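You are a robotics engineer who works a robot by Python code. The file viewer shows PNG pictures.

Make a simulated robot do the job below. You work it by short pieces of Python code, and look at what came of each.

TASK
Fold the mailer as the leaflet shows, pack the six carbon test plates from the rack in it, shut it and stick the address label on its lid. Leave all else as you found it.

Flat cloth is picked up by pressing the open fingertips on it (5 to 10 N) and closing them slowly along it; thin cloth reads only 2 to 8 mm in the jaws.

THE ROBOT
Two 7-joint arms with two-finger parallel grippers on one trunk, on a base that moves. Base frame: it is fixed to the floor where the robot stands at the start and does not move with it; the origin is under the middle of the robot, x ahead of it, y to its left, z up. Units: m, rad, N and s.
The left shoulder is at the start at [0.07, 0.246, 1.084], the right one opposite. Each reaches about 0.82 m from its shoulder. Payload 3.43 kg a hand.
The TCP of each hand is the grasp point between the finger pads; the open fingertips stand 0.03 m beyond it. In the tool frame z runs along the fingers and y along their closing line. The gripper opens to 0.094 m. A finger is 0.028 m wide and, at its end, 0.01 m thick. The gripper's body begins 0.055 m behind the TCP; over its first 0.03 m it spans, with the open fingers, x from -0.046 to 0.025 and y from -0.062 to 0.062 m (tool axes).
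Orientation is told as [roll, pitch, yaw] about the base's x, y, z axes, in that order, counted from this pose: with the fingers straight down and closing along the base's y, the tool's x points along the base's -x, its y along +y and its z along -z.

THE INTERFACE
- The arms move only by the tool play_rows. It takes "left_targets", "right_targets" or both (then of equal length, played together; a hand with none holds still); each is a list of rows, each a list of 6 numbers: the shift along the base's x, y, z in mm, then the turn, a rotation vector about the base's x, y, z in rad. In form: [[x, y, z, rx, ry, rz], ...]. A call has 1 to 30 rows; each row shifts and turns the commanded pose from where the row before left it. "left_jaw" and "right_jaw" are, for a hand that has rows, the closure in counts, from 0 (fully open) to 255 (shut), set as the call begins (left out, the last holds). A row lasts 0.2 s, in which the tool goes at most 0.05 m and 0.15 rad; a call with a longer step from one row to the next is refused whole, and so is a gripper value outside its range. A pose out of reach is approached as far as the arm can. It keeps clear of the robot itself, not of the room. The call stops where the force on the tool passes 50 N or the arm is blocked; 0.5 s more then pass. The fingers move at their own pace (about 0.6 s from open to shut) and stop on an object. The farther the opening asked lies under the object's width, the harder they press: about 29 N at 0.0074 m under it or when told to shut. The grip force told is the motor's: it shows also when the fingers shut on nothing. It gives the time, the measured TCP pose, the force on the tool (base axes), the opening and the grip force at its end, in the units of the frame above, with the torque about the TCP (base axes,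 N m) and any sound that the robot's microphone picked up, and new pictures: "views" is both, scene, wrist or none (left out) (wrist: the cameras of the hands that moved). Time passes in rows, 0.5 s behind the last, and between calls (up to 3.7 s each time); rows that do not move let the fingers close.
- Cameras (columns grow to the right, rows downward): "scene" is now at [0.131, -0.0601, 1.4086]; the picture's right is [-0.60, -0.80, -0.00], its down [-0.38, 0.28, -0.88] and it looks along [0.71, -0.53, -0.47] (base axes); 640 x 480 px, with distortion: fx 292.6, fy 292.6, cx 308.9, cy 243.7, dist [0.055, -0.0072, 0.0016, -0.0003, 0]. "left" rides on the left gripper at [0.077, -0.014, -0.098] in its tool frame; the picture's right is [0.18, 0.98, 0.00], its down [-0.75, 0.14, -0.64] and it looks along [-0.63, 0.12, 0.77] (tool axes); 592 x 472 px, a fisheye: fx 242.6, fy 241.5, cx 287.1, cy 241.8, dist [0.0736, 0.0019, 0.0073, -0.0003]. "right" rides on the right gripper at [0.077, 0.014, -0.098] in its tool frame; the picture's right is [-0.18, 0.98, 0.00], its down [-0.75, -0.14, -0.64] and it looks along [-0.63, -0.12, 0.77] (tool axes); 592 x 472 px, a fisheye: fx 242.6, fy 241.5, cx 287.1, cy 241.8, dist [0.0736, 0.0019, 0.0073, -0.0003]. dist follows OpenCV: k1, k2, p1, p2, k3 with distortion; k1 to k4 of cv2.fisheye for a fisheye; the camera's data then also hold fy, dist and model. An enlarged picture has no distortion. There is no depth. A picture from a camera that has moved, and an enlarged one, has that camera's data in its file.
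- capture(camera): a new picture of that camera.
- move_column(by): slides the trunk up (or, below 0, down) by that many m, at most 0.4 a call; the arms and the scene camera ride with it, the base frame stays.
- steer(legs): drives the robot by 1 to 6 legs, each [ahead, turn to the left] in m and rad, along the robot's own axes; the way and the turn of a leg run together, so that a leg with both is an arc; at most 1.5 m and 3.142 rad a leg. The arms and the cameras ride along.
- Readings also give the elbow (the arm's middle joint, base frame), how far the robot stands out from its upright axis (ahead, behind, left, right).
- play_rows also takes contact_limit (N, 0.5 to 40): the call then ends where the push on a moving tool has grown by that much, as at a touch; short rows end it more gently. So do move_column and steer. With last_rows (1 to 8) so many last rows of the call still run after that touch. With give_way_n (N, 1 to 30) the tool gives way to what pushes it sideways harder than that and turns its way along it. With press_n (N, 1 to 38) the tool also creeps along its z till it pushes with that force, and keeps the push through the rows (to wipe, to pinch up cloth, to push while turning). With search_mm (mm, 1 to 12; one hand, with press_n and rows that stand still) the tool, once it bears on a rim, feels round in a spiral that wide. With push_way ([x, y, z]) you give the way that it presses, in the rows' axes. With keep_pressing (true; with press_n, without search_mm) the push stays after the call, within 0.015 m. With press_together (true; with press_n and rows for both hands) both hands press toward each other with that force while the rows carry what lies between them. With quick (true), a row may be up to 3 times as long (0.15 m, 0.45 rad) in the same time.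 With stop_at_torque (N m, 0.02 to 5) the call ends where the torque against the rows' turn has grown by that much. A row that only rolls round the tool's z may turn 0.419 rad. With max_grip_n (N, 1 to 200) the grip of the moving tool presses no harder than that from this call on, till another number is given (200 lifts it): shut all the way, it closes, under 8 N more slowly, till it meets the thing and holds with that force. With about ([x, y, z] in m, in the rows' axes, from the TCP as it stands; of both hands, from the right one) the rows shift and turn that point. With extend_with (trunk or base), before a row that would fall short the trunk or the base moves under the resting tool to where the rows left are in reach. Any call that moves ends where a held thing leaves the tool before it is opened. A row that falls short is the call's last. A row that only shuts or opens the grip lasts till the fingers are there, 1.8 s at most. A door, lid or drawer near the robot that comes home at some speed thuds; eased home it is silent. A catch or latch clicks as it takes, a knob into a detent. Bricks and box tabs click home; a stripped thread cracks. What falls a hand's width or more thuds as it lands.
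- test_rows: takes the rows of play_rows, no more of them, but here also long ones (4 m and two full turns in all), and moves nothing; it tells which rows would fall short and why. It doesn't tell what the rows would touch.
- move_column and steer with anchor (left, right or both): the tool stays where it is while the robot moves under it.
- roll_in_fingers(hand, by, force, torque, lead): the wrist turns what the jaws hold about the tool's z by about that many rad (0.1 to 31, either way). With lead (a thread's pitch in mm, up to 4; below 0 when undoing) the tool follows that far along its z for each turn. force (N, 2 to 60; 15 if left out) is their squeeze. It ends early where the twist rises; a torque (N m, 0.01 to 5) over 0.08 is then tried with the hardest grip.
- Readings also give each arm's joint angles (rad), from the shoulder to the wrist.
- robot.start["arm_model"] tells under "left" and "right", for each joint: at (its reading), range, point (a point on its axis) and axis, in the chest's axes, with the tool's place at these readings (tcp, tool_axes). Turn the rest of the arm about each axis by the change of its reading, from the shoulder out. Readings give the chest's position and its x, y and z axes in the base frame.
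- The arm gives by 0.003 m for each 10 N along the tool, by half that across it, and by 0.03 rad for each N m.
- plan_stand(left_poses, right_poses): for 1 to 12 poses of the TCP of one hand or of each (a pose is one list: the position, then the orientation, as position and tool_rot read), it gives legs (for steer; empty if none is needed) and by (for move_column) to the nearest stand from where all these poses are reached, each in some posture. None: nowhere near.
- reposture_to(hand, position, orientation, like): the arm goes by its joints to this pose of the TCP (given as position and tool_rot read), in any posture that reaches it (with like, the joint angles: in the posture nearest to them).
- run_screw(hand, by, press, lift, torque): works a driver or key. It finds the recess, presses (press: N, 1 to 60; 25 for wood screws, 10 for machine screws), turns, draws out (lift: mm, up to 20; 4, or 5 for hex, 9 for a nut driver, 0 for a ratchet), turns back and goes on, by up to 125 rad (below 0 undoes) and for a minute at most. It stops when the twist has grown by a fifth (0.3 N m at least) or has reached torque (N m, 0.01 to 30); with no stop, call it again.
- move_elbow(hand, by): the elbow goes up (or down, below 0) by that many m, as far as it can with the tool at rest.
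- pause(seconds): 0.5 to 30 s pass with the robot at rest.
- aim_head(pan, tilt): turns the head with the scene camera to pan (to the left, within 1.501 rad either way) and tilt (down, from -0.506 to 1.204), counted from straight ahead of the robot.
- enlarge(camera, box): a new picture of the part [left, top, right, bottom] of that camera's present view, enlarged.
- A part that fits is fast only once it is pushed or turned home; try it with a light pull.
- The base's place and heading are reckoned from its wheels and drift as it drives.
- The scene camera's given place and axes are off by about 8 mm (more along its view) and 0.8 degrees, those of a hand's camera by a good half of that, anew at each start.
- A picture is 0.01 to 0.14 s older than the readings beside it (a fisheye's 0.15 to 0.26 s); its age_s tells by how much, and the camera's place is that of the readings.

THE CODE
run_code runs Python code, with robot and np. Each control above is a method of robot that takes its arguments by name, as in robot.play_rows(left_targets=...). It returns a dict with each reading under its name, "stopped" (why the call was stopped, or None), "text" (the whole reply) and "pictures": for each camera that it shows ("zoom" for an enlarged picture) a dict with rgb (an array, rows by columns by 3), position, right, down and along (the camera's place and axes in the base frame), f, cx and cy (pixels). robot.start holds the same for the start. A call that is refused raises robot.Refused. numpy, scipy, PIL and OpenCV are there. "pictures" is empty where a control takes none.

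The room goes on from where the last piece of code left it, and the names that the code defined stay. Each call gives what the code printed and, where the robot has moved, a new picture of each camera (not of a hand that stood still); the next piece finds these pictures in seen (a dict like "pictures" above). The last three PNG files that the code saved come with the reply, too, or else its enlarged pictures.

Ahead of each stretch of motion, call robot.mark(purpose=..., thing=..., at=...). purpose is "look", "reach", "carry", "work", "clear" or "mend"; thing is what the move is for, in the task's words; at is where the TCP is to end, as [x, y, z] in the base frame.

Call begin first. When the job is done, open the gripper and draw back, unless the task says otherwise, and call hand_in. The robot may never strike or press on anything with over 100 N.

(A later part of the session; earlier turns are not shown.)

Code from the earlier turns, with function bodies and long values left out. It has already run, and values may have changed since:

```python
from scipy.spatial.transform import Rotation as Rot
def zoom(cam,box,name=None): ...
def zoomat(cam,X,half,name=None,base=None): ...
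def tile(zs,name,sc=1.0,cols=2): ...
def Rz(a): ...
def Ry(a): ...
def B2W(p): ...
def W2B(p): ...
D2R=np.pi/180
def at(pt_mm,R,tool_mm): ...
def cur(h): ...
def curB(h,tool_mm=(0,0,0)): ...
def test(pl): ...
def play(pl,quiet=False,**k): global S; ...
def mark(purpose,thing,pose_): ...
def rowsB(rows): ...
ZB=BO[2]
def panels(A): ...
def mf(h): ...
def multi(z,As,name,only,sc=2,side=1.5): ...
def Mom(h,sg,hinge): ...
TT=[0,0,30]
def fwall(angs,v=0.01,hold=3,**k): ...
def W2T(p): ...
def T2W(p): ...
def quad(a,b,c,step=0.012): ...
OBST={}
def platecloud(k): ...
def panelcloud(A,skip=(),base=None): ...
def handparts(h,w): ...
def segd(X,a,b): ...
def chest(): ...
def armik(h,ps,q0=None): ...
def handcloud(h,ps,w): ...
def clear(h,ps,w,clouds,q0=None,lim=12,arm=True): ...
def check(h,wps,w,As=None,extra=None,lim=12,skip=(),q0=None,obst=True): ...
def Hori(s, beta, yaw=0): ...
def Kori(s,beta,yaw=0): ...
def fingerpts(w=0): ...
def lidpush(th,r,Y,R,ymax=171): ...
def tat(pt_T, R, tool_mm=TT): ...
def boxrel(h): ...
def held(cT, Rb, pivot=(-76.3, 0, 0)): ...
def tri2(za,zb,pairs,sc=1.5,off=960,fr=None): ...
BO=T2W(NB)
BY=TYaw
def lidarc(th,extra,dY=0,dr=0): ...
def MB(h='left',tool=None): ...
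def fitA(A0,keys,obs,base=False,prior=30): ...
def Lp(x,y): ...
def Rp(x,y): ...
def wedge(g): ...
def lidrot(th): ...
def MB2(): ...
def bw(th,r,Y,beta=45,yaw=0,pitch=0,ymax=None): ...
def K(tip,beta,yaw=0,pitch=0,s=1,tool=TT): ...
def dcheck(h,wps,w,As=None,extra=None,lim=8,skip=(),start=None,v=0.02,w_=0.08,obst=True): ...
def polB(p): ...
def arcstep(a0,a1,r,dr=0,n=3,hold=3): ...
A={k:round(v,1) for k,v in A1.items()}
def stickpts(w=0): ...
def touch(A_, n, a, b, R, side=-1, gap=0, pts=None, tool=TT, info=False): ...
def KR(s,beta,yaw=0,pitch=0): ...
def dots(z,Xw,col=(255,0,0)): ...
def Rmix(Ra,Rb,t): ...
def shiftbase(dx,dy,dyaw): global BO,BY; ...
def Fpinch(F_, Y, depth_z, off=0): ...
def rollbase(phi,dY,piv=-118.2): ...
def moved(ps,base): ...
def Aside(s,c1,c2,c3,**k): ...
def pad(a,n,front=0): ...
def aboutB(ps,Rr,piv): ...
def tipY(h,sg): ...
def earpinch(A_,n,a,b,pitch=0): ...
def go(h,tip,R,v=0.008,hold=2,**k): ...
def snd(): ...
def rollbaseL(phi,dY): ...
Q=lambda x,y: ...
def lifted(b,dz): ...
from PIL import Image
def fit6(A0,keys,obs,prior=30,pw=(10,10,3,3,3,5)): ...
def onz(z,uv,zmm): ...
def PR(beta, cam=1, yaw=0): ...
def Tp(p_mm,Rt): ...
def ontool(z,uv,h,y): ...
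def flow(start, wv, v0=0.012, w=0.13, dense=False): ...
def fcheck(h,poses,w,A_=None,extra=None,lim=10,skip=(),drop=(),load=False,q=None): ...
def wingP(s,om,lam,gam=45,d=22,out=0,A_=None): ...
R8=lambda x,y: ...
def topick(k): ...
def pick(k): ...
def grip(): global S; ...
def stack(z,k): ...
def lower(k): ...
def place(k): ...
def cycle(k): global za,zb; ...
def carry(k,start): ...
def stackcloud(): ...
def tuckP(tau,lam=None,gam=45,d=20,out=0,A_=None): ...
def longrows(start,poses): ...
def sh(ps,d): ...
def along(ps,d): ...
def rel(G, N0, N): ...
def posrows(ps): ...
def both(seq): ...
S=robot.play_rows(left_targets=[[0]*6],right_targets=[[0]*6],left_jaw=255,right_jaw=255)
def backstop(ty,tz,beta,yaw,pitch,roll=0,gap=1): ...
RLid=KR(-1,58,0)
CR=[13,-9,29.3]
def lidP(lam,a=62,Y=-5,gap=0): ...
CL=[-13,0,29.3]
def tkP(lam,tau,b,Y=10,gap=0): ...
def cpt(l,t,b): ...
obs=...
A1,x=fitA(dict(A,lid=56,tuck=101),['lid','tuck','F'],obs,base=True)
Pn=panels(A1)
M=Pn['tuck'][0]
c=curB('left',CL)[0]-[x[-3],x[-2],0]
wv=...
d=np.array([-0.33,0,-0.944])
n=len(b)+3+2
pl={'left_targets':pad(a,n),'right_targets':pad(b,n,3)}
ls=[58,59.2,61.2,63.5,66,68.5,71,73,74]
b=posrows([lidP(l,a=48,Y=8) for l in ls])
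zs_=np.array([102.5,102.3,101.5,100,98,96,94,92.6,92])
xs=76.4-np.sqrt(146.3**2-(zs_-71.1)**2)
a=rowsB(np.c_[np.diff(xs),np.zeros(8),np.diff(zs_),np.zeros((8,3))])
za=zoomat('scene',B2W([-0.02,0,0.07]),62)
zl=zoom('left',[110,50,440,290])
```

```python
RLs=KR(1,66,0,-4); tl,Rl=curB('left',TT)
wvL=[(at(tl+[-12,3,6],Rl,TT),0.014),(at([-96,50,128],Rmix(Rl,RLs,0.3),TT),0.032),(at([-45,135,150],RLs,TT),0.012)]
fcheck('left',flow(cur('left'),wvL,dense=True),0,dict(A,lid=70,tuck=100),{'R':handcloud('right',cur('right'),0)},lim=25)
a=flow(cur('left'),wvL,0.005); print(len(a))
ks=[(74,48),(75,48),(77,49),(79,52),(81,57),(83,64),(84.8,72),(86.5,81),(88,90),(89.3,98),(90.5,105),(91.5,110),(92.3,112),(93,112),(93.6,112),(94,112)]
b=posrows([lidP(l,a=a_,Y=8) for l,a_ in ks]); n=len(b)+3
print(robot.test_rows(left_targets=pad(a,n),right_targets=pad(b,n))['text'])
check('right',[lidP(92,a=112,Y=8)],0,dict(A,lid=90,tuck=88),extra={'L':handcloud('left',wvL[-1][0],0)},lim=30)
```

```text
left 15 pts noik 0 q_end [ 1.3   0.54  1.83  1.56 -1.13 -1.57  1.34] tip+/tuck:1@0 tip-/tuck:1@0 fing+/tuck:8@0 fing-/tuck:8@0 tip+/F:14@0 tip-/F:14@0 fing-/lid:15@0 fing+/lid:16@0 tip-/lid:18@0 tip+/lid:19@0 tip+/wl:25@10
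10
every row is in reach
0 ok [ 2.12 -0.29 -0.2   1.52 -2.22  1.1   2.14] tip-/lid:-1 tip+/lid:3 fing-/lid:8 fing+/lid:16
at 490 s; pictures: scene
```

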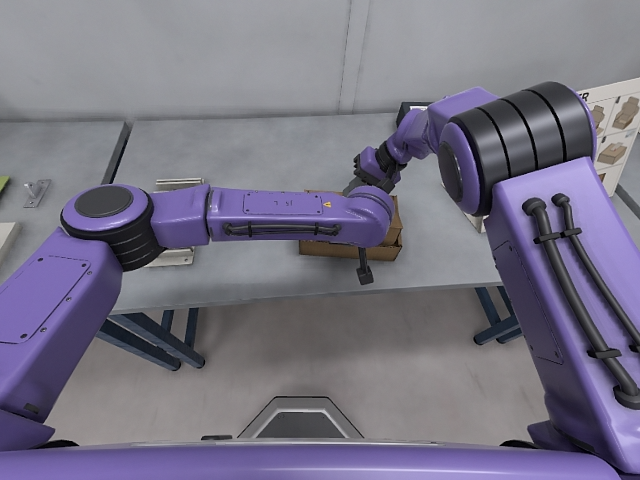

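```python
mark('work','lid of the mailer',lidP(92,a=112,Y=8))
play({'left_targets':pad(a,n),'right_targets':pad(b,n)}); print('R',mf('right'),np.round(curB('right',CR)[0],1),snd())
za=zoomat('scene',B2W([0,0,0.05]),62); zl=zoom('left',[20,20,330,300]); tile([za,zl],'a.png',1.5)
multi(za,[dict(A,lid=90,tuck=88)],'b.png',['lid','base','F'],side=-1.5)
```

```text
l B [-44.5 148.3 176.6] z [ 0.07  -0.401 -0.913] x [-0.997  0.001 -0.077] F [ 0.4 -0.7  0.2] T [ 0.05 -0.02  0.  ] w 0.0002 g 22.6 q [ 1.32  0.54  1.82  1.56 -1.13 -1.57  1.34]
r B [-17.5  -0.7 100.3] z [ 0.013  0.536 -0.844] x [-1.    -0.001 -0.016] F [ 9.   0.4 16.6] T [ 0.16 -0.29 -0.06] w 0.0 g 22.8 q [ 2.15 -0.18 -0.1   1.52 -2.32  1.    2.21]
t 494.5 stopped None chest z 1.2314 ['left_mean force: [0.11, -0.08, 0.15]', 'right_mean force: [8.36, -3.74, 16.59]', "left joints allow a turn about the tool's z of: [4.538, -1.745]", "right joints allow a turn about the tool's z of: [0.873, -5.585]", 'stops so far: 3, the hardest at 97 N']
R [ 9.14  0.52 16.59] [-30.    7.4  70.5] []
at 495 s; pictures: scene, right, left, a.png, b.png
```

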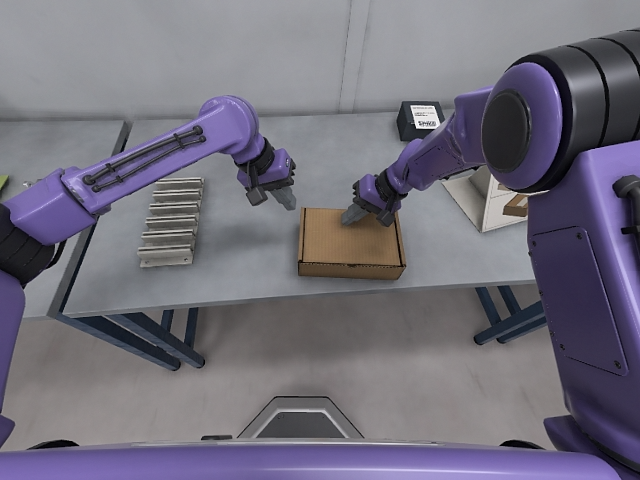

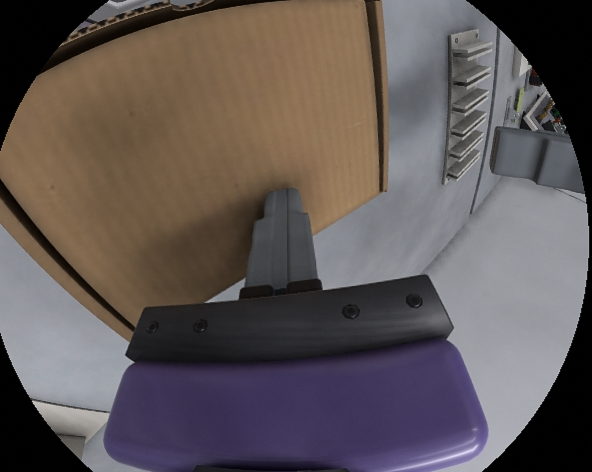

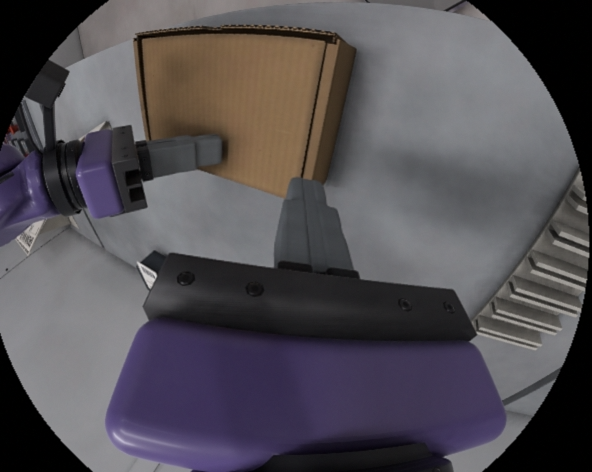

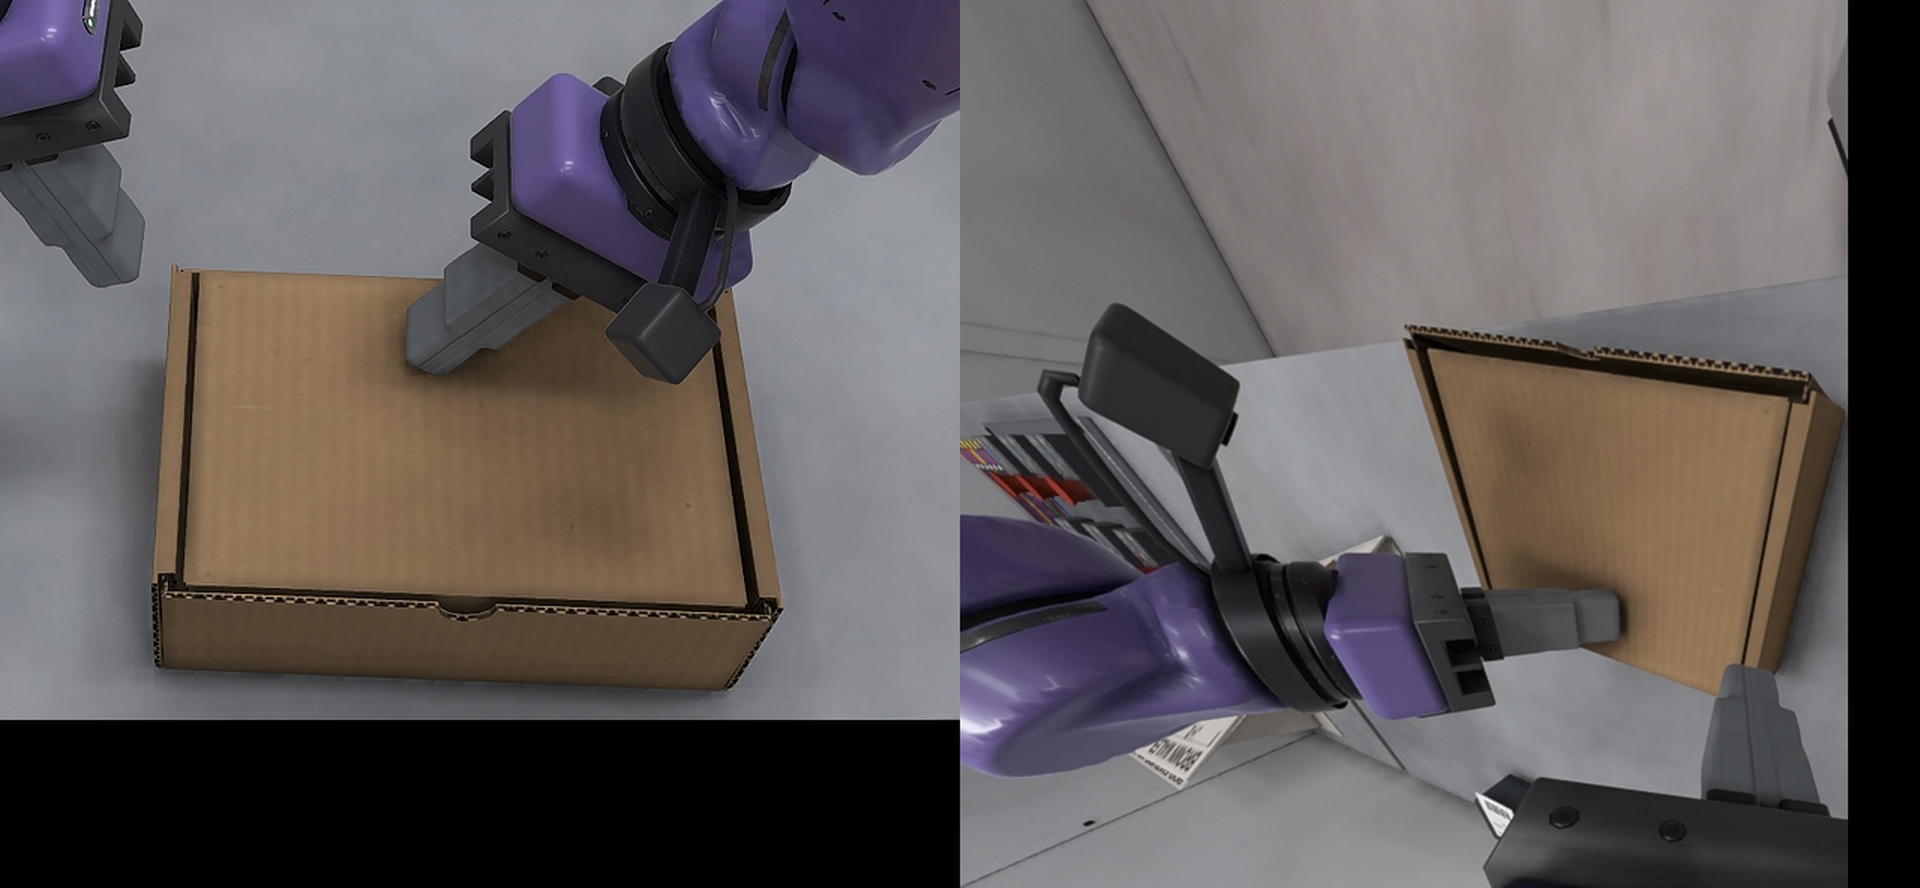

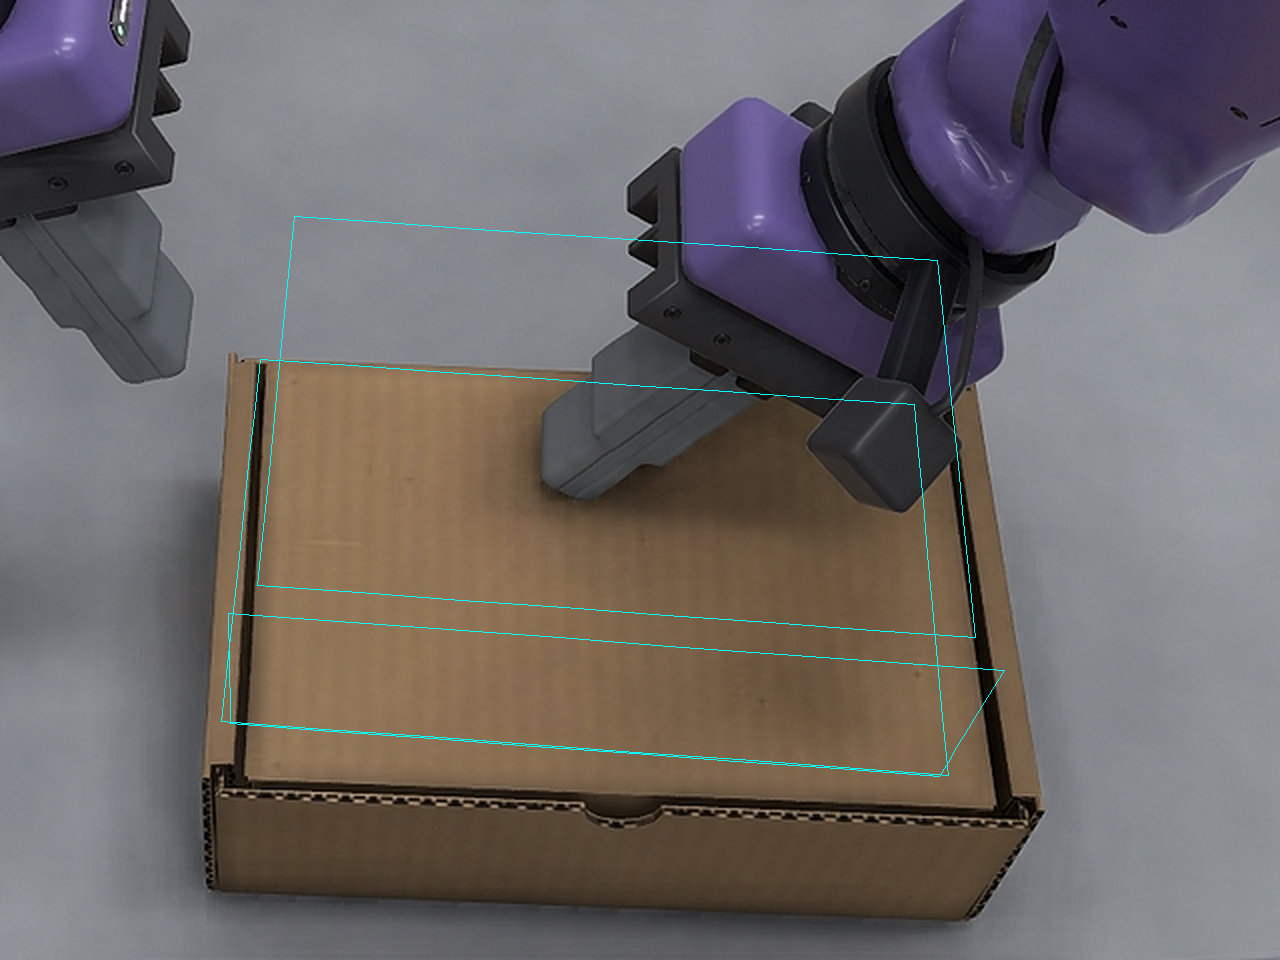

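```python
import inspect
print(BO,BY,ZB)
za=zoomat('scene',B2W([-0.05,0,0.04]),85); zb=zoomat('left',B2W([-0.05,0,0.06]),150)
tile([za,zb],'a.png',1.5)
Image.fromarray(robot.capture(camera='scene')['pictures']['scene']['rgb']).resize((1280,960),Image.LANCZOS).save('b.png')
```

```text
[ 0.6922 -0.2182  0.8527] -0.47799837632475384 0.8527
at 495 s; pictures: a.png, b.png
```

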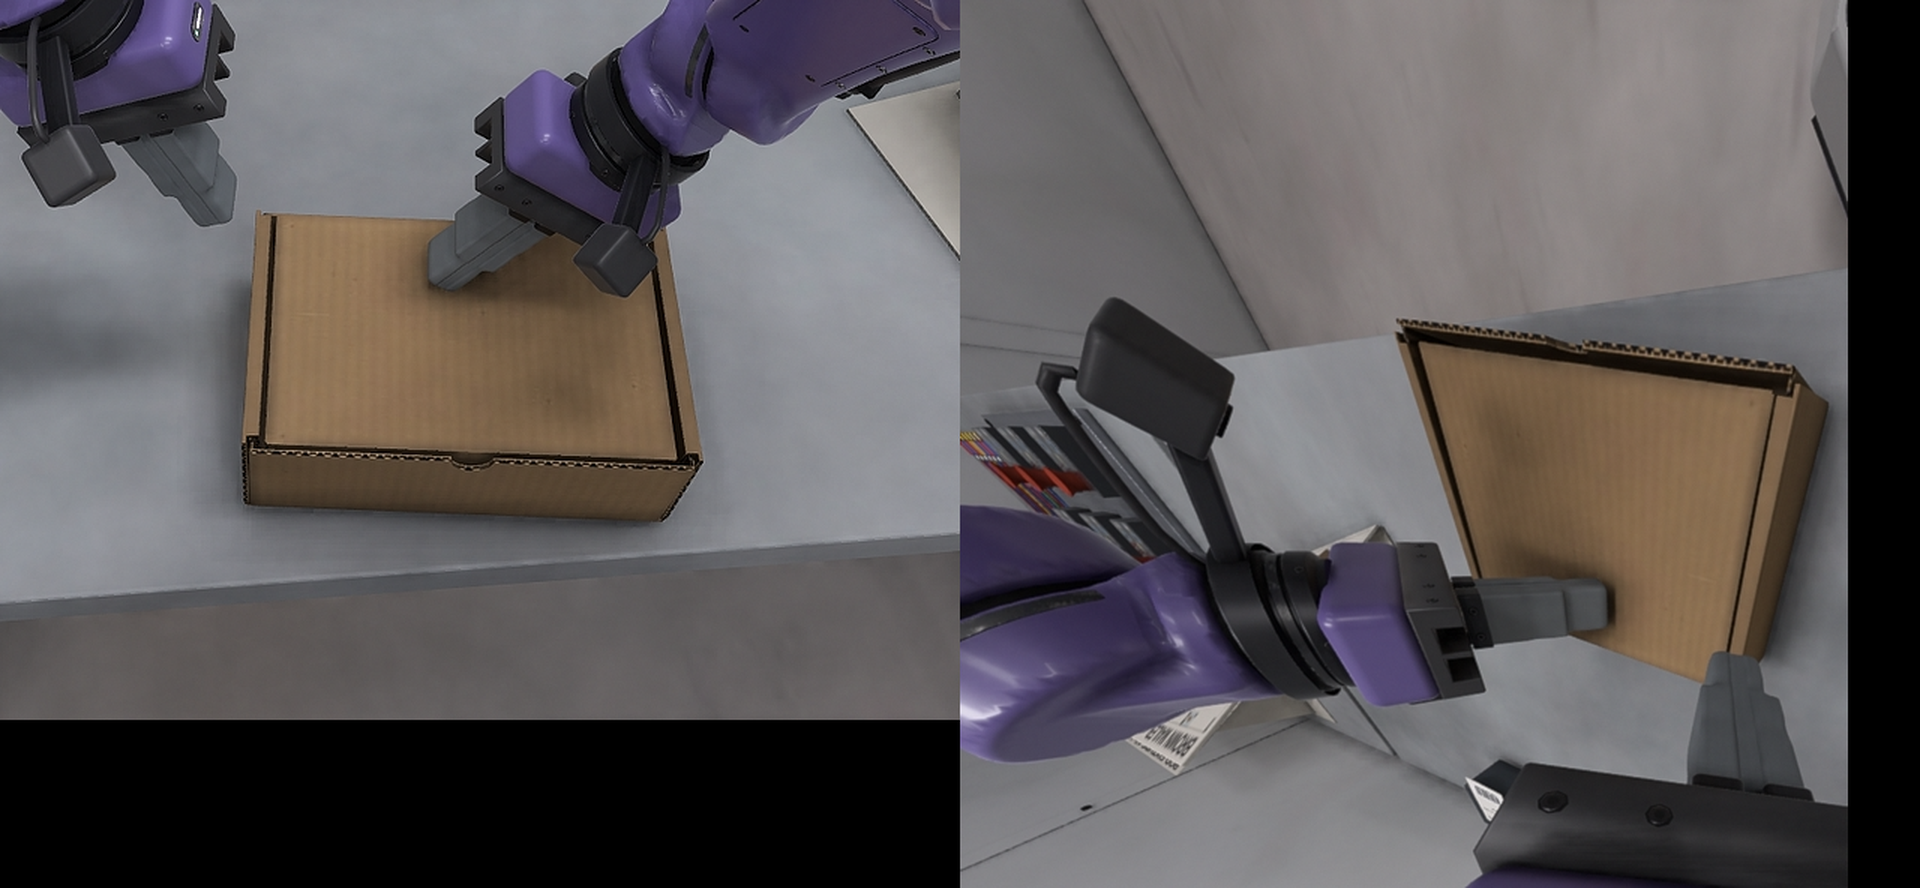

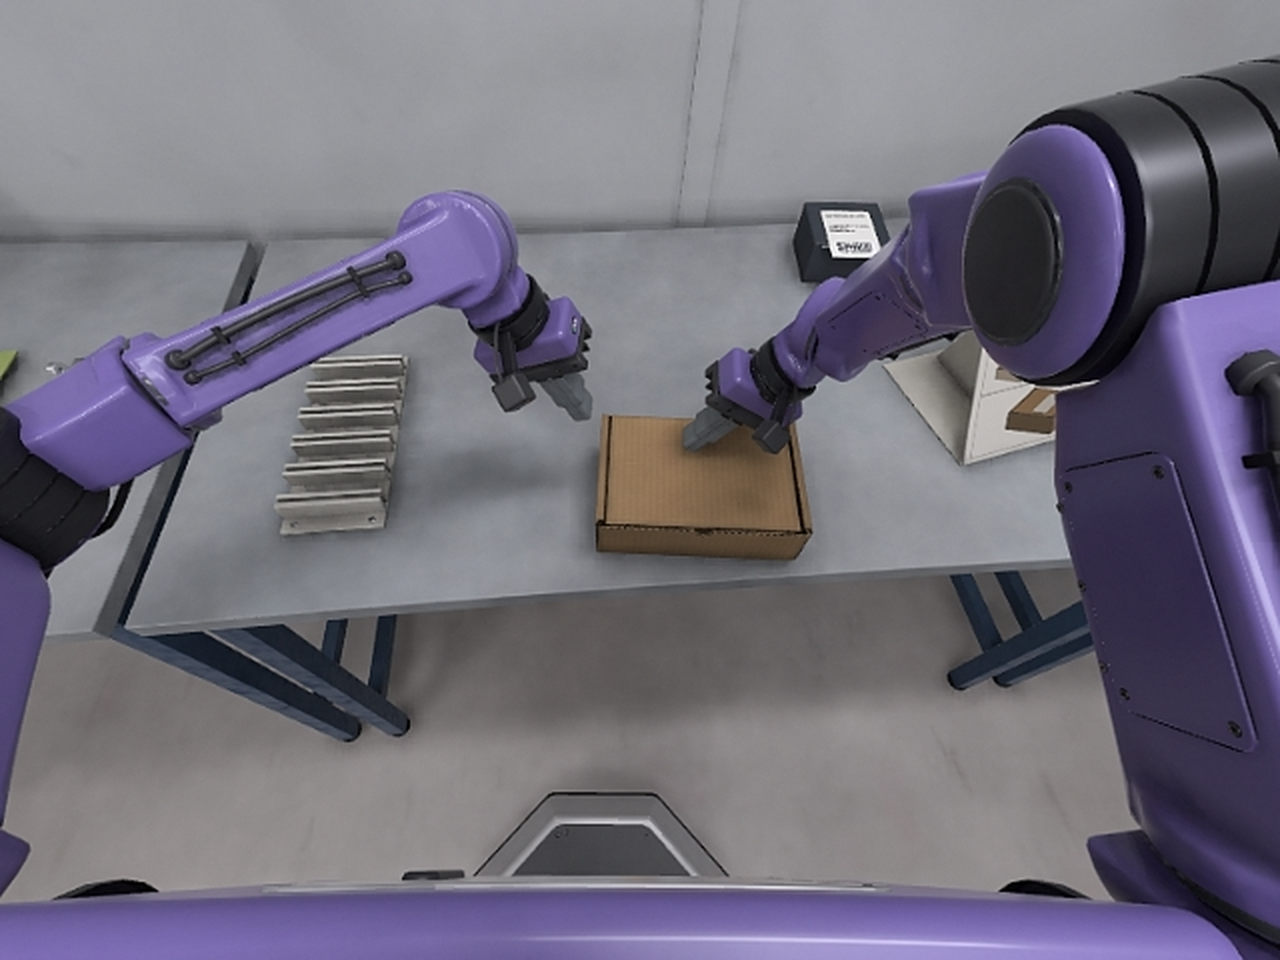

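```python
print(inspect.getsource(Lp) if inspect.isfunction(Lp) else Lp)
for n,uv,zz in [('fl foot',(245,503),-3),('fr foot',(664,521),-3),('fl top',(244,438),72),('fr top',(703,456),72),('bl top',(258,211),72),('edge L',(0,604),-3),('edge M',(480,569),-3),('edge R',(958,534),-3)]:
    print(n,np.round(W2B(onz(za,np.array(uv)/1.5,zz))*1000,1))
print(curB('right',CR)[0])
```

```text
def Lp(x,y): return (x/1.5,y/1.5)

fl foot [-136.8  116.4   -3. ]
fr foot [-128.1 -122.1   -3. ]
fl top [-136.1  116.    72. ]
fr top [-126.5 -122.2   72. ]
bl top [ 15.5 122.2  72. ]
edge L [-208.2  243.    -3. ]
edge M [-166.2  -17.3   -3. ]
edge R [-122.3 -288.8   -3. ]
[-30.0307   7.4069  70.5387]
at 495 s; pictures: none, as the robot has not moved
```

```python
BO_old,BY_old=BO.copy(),BY
A.update(lid=90,tuck=88)
shiftbase(-54,0,2.0)
obs=[(za,Lp(245,503),'base',(-78,119.7,-1.5)),(za,Lp(664,521),'base',(-78,-119.7,-1.5)),
     (za,Lp(244,438),'base',(-77.3,119.7,73.5)),(za,Lp(703,456),'base',(-77.3,-119.7,73.5)),(za,Lp(258,211),'base',(77.3,119.7,73.5))]
_,x=fitA(A,[],obs,base=True); shiftbase(*x[-3:]); print(BO,BY)
print('finger',curB('right',CR)[0]); print('chest',W2B(chest()[0])*1000)
print('label',W2B(OBST['label'].mean(0))*1000, W2T(OBST['label'].mean(0)))
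zl=zoomat('scene',OBST['label'].mean(0),40)
multi(za,[A],'b.png',['lid','F','sl','sr','ol','or'],sc=2)
Image.fromarray(zl['rgb']).resize((1280,960),Image.LANCZOS).save('a.png')
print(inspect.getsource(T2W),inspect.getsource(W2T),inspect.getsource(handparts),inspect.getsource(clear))
print({k:v.shape for k,v in OBST.items()})
```

```text
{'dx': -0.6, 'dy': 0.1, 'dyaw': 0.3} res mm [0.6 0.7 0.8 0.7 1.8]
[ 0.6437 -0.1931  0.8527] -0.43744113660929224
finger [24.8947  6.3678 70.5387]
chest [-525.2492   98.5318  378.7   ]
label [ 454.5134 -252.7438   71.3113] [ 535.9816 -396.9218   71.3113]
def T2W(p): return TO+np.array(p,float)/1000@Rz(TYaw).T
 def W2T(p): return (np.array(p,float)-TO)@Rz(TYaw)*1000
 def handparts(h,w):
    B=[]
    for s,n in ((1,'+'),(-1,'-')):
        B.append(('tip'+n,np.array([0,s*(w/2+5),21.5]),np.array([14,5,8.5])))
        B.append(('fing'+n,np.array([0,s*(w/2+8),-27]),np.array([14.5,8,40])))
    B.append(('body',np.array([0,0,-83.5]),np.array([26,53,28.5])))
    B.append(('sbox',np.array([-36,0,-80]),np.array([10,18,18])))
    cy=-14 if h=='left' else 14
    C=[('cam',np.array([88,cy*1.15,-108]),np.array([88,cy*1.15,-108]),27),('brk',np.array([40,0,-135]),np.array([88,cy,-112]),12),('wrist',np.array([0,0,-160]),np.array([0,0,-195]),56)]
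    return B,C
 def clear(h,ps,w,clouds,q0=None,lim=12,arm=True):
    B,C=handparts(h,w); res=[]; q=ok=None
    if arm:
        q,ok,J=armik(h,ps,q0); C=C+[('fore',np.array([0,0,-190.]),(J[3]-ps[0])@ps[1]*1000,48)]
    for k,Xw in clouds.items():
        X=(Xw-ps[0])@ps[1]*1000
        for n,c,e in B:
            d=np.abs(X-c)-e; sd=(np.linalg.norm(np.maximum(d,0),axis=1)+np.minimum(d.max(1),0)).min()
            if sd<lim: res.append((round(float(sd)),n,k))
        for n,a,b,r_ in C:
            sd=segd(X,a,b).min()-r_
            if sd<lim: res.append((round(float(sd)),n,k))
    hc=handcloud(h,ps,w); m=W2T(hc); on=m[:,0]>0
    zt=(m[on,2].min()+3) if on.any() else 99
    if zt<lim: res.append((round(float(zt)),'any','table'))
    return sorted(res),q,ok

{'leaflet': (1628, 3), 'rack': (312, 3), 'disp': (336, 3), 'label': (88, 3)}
at 495 s; pictures: b.png, a.png
```

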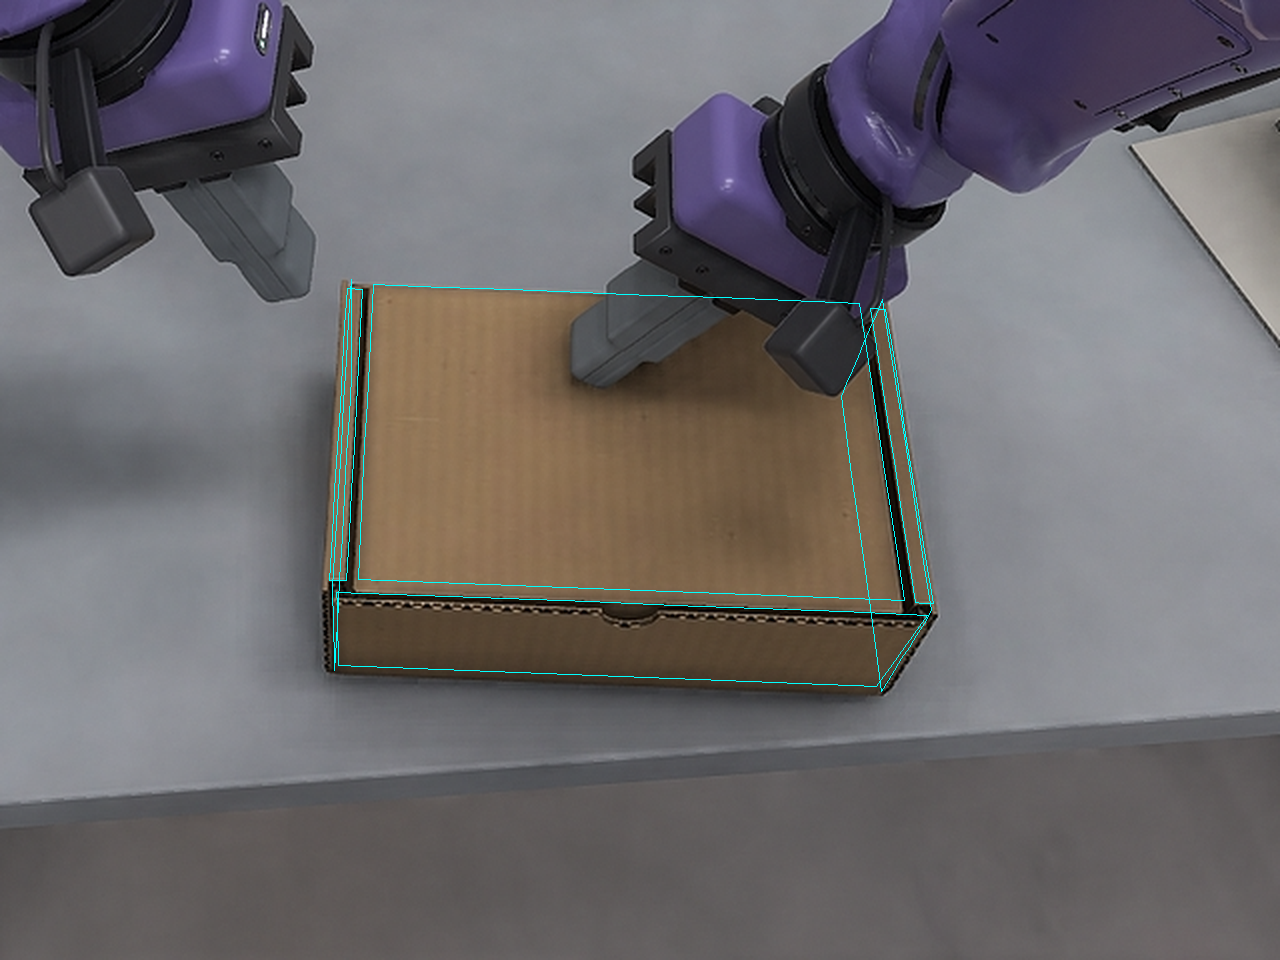

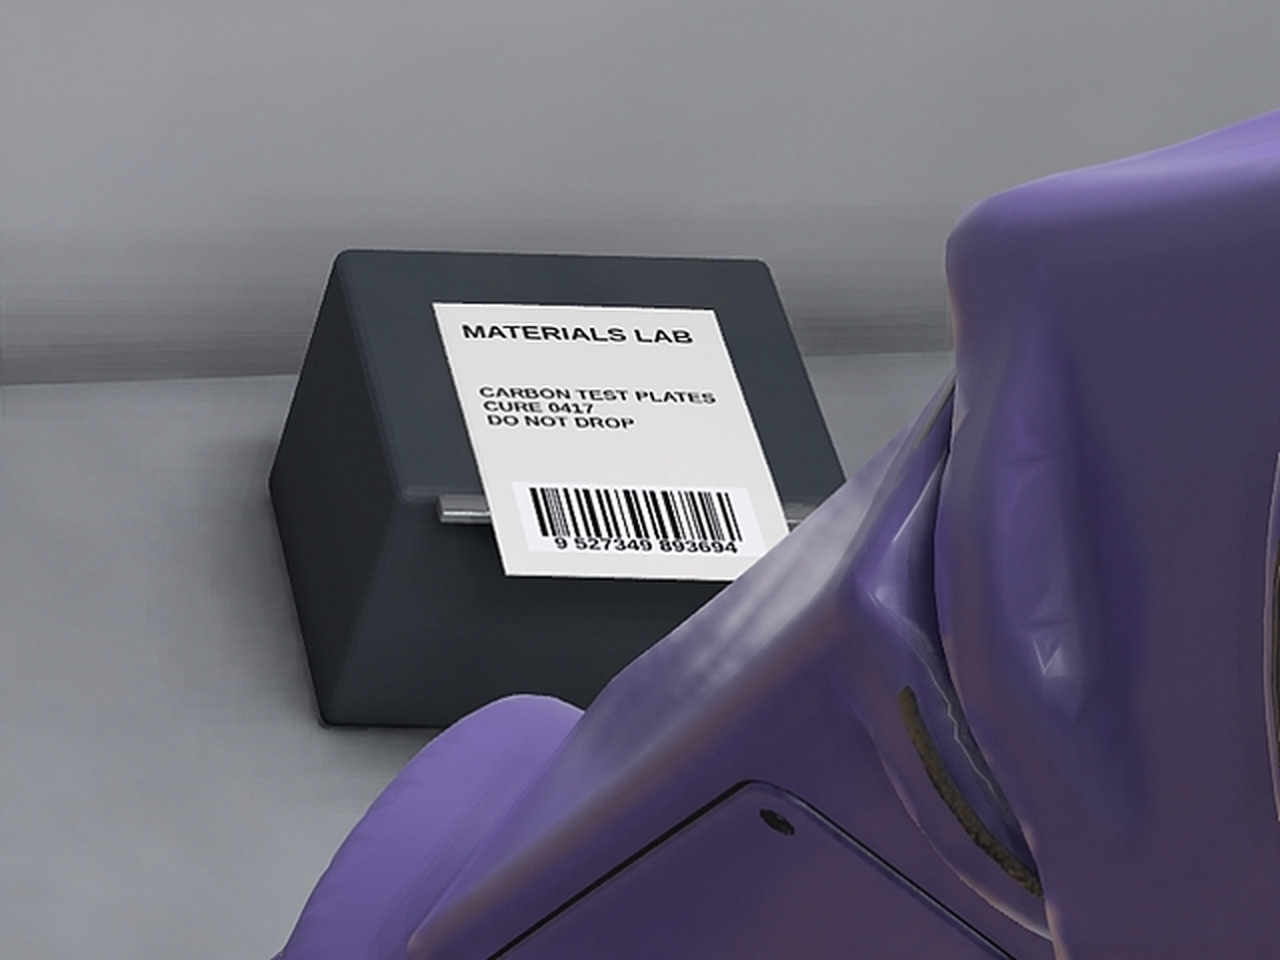

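```python
LabT=np.array([[484,-354,70.5],[476,-429,71],[596,-365,72],[588,-440,72]],float)
LabW=np.array([T2W(p) for p in LabT]); LabB=np.array([W2B(p)*1000 for p in LabW]); print(np.round(LabB,1))
for uv in [(506,575),(433,303),(714,309)]:
    print(np.round(W2B(onz(zl,np.array(uv)/2,71.3))*1000,1))
nc=(LabB[0]+LabB[1])/2; ax=(LabB[2]+LabB[3])/2-nc; laby=np.degrees(np.arctan2(ax[1],ax[0])); print(nc,laby)
lf=np.array([W2B(p)*1000 for p in OBST['leaflet']]); print(lf.min(0),lf.max(0))
print(S['text'])
```

```text
[[ 397.9 -216.2   70.5]
 [ 398.7 -291.6   71. ]
 [ 510.4 -214.1   72. ]
 [ 511.2 -289.5   72. ]]
[ 397.6 -214.3   71.3]
[ 513.1 -213.    71.3]
[ 515.1 -289.2   71.3]
[ 398.2811 -253.8626   70.75  ] 1.0623112429728983
[  70.1228 -758.3446   -3.    ] [ 393.8141 -291.6039  259.4598]
time_s: 494.5
left_position: [0.7208, -0.0661, 1.0293]
left_tool_rot: [-0.413, -0.077, -0.479]
left_wrist_force: [0.0, -0.8, 0.2]
left_mean force: [0.11, -0.08, 0.15]
left_torque: [0.03, -0.04, 0.0]
left_width: 0.0002
left_grasp_force: 22.6
left_joint angles: [1.316, 0.543, 1.82, 1.564, -1.129, -1.566, 1.34]
left_elbow: [0.6543, 0.3281, 1.1723]
right_position: [0.6763, -0.2108, 0.953]
right_tool_rot: [0.566, -0.016, -0.477]
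right_wrist_force: [8.2, -3.8, 16.6]
right_mean force: [8.36, -3.74, 16.59]
right_torque: [0.01, -0.33, -0.06]
right_width: 0.0
right_grasp_force: 22.8
right_joint angles: [2.15, -0.185, -0.098, 1.518, -2.316, 1.002, 2.206]
right_elbow: [0.4304, -0.1911, 1.3621]
left joints allow a turn about the tool's z of: [4.538, -1.745]
right joints allow a turn about the tool's z of: [0.873, -5.585]
trunk travel left (down, up): [-0.81, 0.03]
robot x, y, heading: [0.2116, 0.1154, -0.405]
stands out: [0.608, 0.272, 0.445, 0.309]
chest position: [0.2096, 0.1187, 1.2314]
chest axes: [[0.9185, -0.3953, 0.0002], [0.3953, 0.9185, -0.0004], [-0.0001, 0.0005, 1.0]]
head pan, tilt: [0.002, 0.998]
stops so far: 3, the hardest at 97 N
at 495 s; pictures: none, as the robot has not moved
```

```python
def labpick(yaw,depth=16,dy=0,back=0,up=0,beta=0,cam=1):
    R=PR(beta,cam,yaw+laby); p=nc+Rz(laby*D2R)@[depth,dy,0]
    return at(p-R[:,2]*back+[0,0,up],R,TT)
def labplace(yaw,s=0,tilt=9,depth=16,dy=0,h=14,up=0,cam=1):
    R=Ry(tilt*D2R)@PR(0,cam,yaw)
    return at([s-57+depth,-20+dy,72.6+h+up],R,TT)
for yaw in (10,0,-10,-20,-30):
    for d in (120,160,200,240):
        ps=labpick(yaw)
        q,ok,J=armik('right',sh(ps,-d)); J=J+Rz(-0.409)@np.array([d/1000,0,0])
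        B_,C_=handparts('right',30); Xw=OBST['leaflet']; X=(Xw-ps[0])@ps[1]*1000
        dw=segd(X,np.array([0,0,-160.]),np.array([0,0,-195.])).min()-56; df=segd(X,np.array([0,0,-190.]),(J[3]-ps[0])@ps[1]*1000).min()-48
        print(yaw,d,ok,np.round(q,2),'elbow',np.round(W2B(J[3])*1000),'wrist/leaf %.0f fore/leaf %.0f'%(dw,df))
def pl7(ps):
    R=ps[1]@np.diag([-1,1,-1.]); return list(map(float,ps[0]))+list(map(float,Rot.from_matrix(R).as_euler('xyz')))
print(pl7(cur('right')))
for yaw in (0,-10,-20):
  for s in (0,60,120):
    r=robot.plan_stand(right_poses=[pl7(labpick(yaw)),pl7(labplace(yaw,s)),pl7(along(labplace(yaw,s),-45))]); print(yaw,s,r['text'][:200] if r else None)
```

```text
10 120 False [ 1.13  0.32  0.45  0.19 -1.26  0.84  1.91] elbow [ -84. -213.  236.] wrist/leaf 18 fore/leaf 10
10 160 True [ 1.4   0.53  0.49  0.82 -1.23  1.04  1.49] elbow [ -35. -267.  311.] wrist/leaf 18 fore/leaf -5
10 200 True [ 1.51  0.64  0.47  1.09 -1.25  1.15  1.31] elbow [  -6. -295.  337.] wrist/leaf 18 fore/leaf -13
10 240 True [ 1.58  0.74  0.42  1.3  -1.29  1.25  1.19] elbow [  21. -317.  355.] wrist/leaf 18 fore/leaf -21
0 120 True [ 1.3   0.36  0.46  0.54 -0.87  0.88  1.45] elbow [ -66. -222.  280.] wrist/leaf 28 fore/leaf 36
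0 160 True [ 1.46  0.48  0.43  0.94 -0.89  1.09  1.24] elbow [ -26. -255.  324.] wrist/leaf 28 fore/leaf 26
0 200 True [ 1.56  0.57  0.39  1.18 -0.94  1.23  1.11] elbow [   7. -277.  348.] wrist/leaf 28 fore/leaf 18
0 240 True [ 1.62  0.65  0.37  1.38 -1.01  1.35  1.  ] elbow [  35. -298.  364.] wrist/leaf 28 fore/leaf 10
-10 120 True [ 1.34  0.27  0.35  0.6  -0.46  0.93  1.19] elbow [ -58. -202.  289.] wrist/leaf 47 fore/leaf 65
-10 160 True [ 1.5   0.36  0.32  0.97 -0.54  1.17  1.08] elbow [ -13. -226.  332.] wrist/leaf 47 fore/leaf 60
-10 200 True [ 1.6   0.42  0.28  1.21 -0.62  1.34  1.  ] elbow [  24. -242.  357.] wrist/leaf 47 fore/leaf 52
-10 240 True [ 1.66  0.48  0.25  1.41 -0.7   1.49  0.92] elbow [  58. -257.  374.] wrist/leaf 47 fore/leaf 44
-20 120 True [ 1.33  0.15  0.2   0.53 -0.03  0.95  1.  ] elbow [ -55. -172.  281.] wrist/leaf 69 fore/leaf 91
-20 160 True [ 1.51  0.21  0.17  0.94 -0.16  1.21  0.99] elbow [  -4. -186.  332.] wrist/leaf 69 fore/leaf 91
-20 200 True [ 1.61  0.25  0.16  1.19 -0.27  1.39  0.95] elbow [  37. -197.  360.] wrist/leaf 69 fore/leaf 89
-20 240 True [ 1.67  0.29  0.16  1.39 -0.37  1.56  0.9 ] elbow [  75. -208.  378.] wrist/leaf 69 fore/leaf 80
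-30 120 False [1.13 0.04 0.09 0.14 0.48 0.86 0.71] elbow [ -78. -144.  230.] wrist/leaf 93 fore/leaf 117
-30 160 True [1.47 0.06 0.04 0.83 0.24 1.2  0.89] elbow [  -3. -148.  320.] wrist/leaf 93 fore/leaf 117
-30 200 True [1.59 0.08 0.05 1.11 0.11 1.38 0.92] elbow [  42. -152.  354.] wrist/leaf 93 fore/leaf 117
-30 240 True [1.66 0.11 0.06 1.33 0.   1.54 0.91] elbow [  83. -158.  376.] wrist/leaf 93 fore/leaf 117
[0.6763, -0.2108, 0.953, 0.566, -0.016000000000000014, -0.477]
0 0 legs: [[0.0, 0.244], [0.3092, 0.0], [0.0, -0.244]]
by: 0.0
0 60 legs: [[0.3, 0.0]]
by: 0.0
0 120 legs: [[0.3, 0.0]]
by: 0.0
-10 0 legs: [[0.0, 0.244], [0.3092, 0.0], [0.0, -0.244]]
by: 0.0
-10 60 legs: [[0.0, 0.244], [0.3092, 0.0], [0.0, -0.244]]
by: 0.0
-10 120 legs: [[0.0, -0.464], [0.1677, 0.0], [0.0, 0.464]]
by: -0.2
-20 0 legs: [[0.225, 0.0], [0.0, 0.262]]
by: 0.0
-20 60 legs: [[0.3, 0.0]]
by: 0.0
-20 120 legs: [[0.3, 0.0]]
by: 0.0
at 495 s; pictures: scene
```

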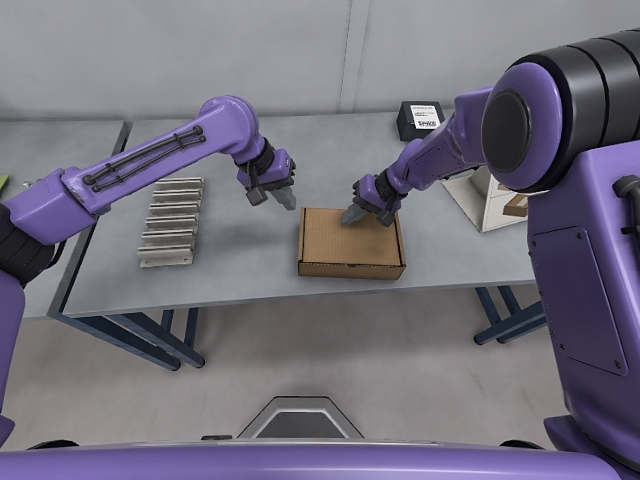

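```python
def upz(ps,z): return (ps[0]+np.array([0,0,z/1000]),ps[1])
c0=cur('right')
for yaw in (0,-10):
  for d in (130,160):
    for s in (0,60,100,140):
        seq=[labpick(yaw,back=80,up=60),labpick(yaw,back=50),labpick(yaw),labpick(yaw,back=30,up=50),labplace(yaw,s,up=50),labplace(yaw,s),along(labplace(yaw,s),-40),upz(along(labplace(yaw,s),-40),60)]
        seq=[upz(c0,80)]+[sh(p,-d) for p in seq]
        r=robot.test_rows(right_targets=longrows(c0,seq)); print(yaw,d,s,r['text'][:420].replace('\n',' | '))
```

```text
0 130 0 right hand would fall short: row 6, 7, 8, 9 (row 6: joint 4, 6 at its end (1 is at the shoulder); short by 0.025 m and 0.017 rad; the last pose is in reach with the trunk moved by -0.45 m; with extend_with the robot looks for a place from which the rows are in reach)
0 130 60 right hand would fall short: row 9 (row 9: joint 4, 6 at its end (1 is at the shoulder); short by 0.015 m and 0.0 rad; the last pose is in reach with the trunk moved by -0.45 m; with extend_with the robot looks for a place from which the rows are in reach)
0 130 100 every row is in reach
0 130 140 every row is in reach
0 160 0 right hand would fall short: row 6, 9 (row 6: joint 4, 6 at its end (1 is at the shoulder); short by 0.083 m and 0.035 rad; the last pose is in reach with the trunk moved by -0.45 m; with extend_with the robot looks for a place from which the rows are in reach)
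0 160 60 right hand would fall short: row 9 (row 9: joint 4 at its end (1 is at the shoulder); short by 0.024 m and 0.0 rad; the last pose is in reach with the trunk moved by -0.45 m; with extend_with the robot looks for a place from which the rows are in reach)
0 160 100 right hand would fall short: row 9 (row 9: joint 4, 6 at its end (1 is at the shoulder); short by 0.011 m and 0.0 rad; the last pose is in reach with the trunk moved by -0.45 m; with extend_with the robot looks for a place from which the rows are in reach)
0 160 140 every row is in reach
-10 130 0 right hand would fall short: row 6, 7, 8, 9 (row 6: the arm would meet the robot's body; short by 0.024 m and 0.0 rad; the last pose is in reach with the trunk moved by -0.4 m; with extend_with the robot looks for a place from which the rows are in reach)
-10 130 60 right hand would fall short: row 9 (row 9: the arm would meet the robot's body; short by 0.01 m and 0.0 rad; the last pose is in reach with the trunk moved by -0.4 m; with extend_with the robot looks for a place from which the rows are in reach)
-10 130 100 every row is in reach
-10 130 140 every row is in reach
-10 160 0 right hand would fall short: row 6, 7, 8, 9 (row 6: the arm would meet the robot's body; short by 0.049 m and 0.017 rad; the last pose is in reach with the trunk moved by -0.4 m; with extend_with the robot looks for a place from which the rows are in reach)
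-10 160 60 right hand would fall short: row 8, 9 (row 8: the arm would meet the robot's body; short by 0.038 m and 0.0 rad; the last pose is in reach with the trunk moved by -0.4 m; with extend_with the robot looks for a place from which the rows are in reach)
-10 160 100 right hand would fall short: row 9 (row 9: the arm would meet the robot's body; short by 0.008 m and 0.0 rad; another posture of the arm reaches the last pose; with extend_with the robot looks for a place from which the rows are in reach)
-10 160 140 every row is in reach
at 495 s; pictures: scene
```

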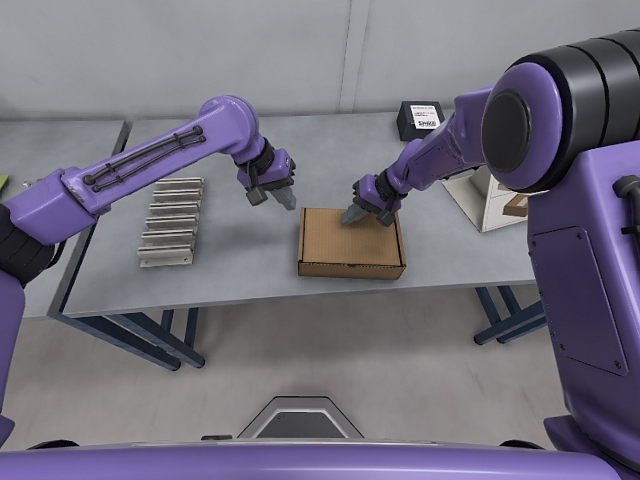

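```python
c0=cur('right'); mark('clear','mailer lid',upz(c0,30))
rows=[list(Rz(BY)@np.array(v,float))+[0,0,0] for v in ([1.5,0,2],[1.5,0,2.5],[1,0,3],[0,0,4],[0,0,6],[0,0,9],[0,0,9])]
play({'right_targets':rows})
print(curB('right',CR)[0])
za=zoomat('scene',B2W([0,0,0.04]),70); zb=zoomat('left',B2W([-0.02,0,0.06]),120)
tile([za,zb],'a.png',1.5)
```

```text
l B [ 14.3 147.7 177.1] z [ 0.054 -0.404 -0.913] x [-0.996  0.041 -0.077] F [ 0.4  0.8 -0.2] T [-0.01  0.02 -0.02] w 0.0002 g 22.5 q [ 1.32  0.54  1.82  1.56 -1.13 -1.57  1.34]
r B [ 35.7  -2.  128.4] z [ 0.017  0.529 -0.848] x [-0.999  0.035  0.002] F [-0.2 -0.1  0.1] T [0.01 0.   0.  ] w 0.0 g 22.2 q [ 2.22 -0.22 -0.12  1.54 -2.36  1.08  2.24]
t 496.4 stopped None chest z 1.2314 ["right joints allow a turn about the tool's z of: [0.698, -5.585]", 'stops so far: 3, the hardest at 97 N']
[22.8843  6.3049 98.805 ]
at 496 s; pictures: scene, right, a.png
```

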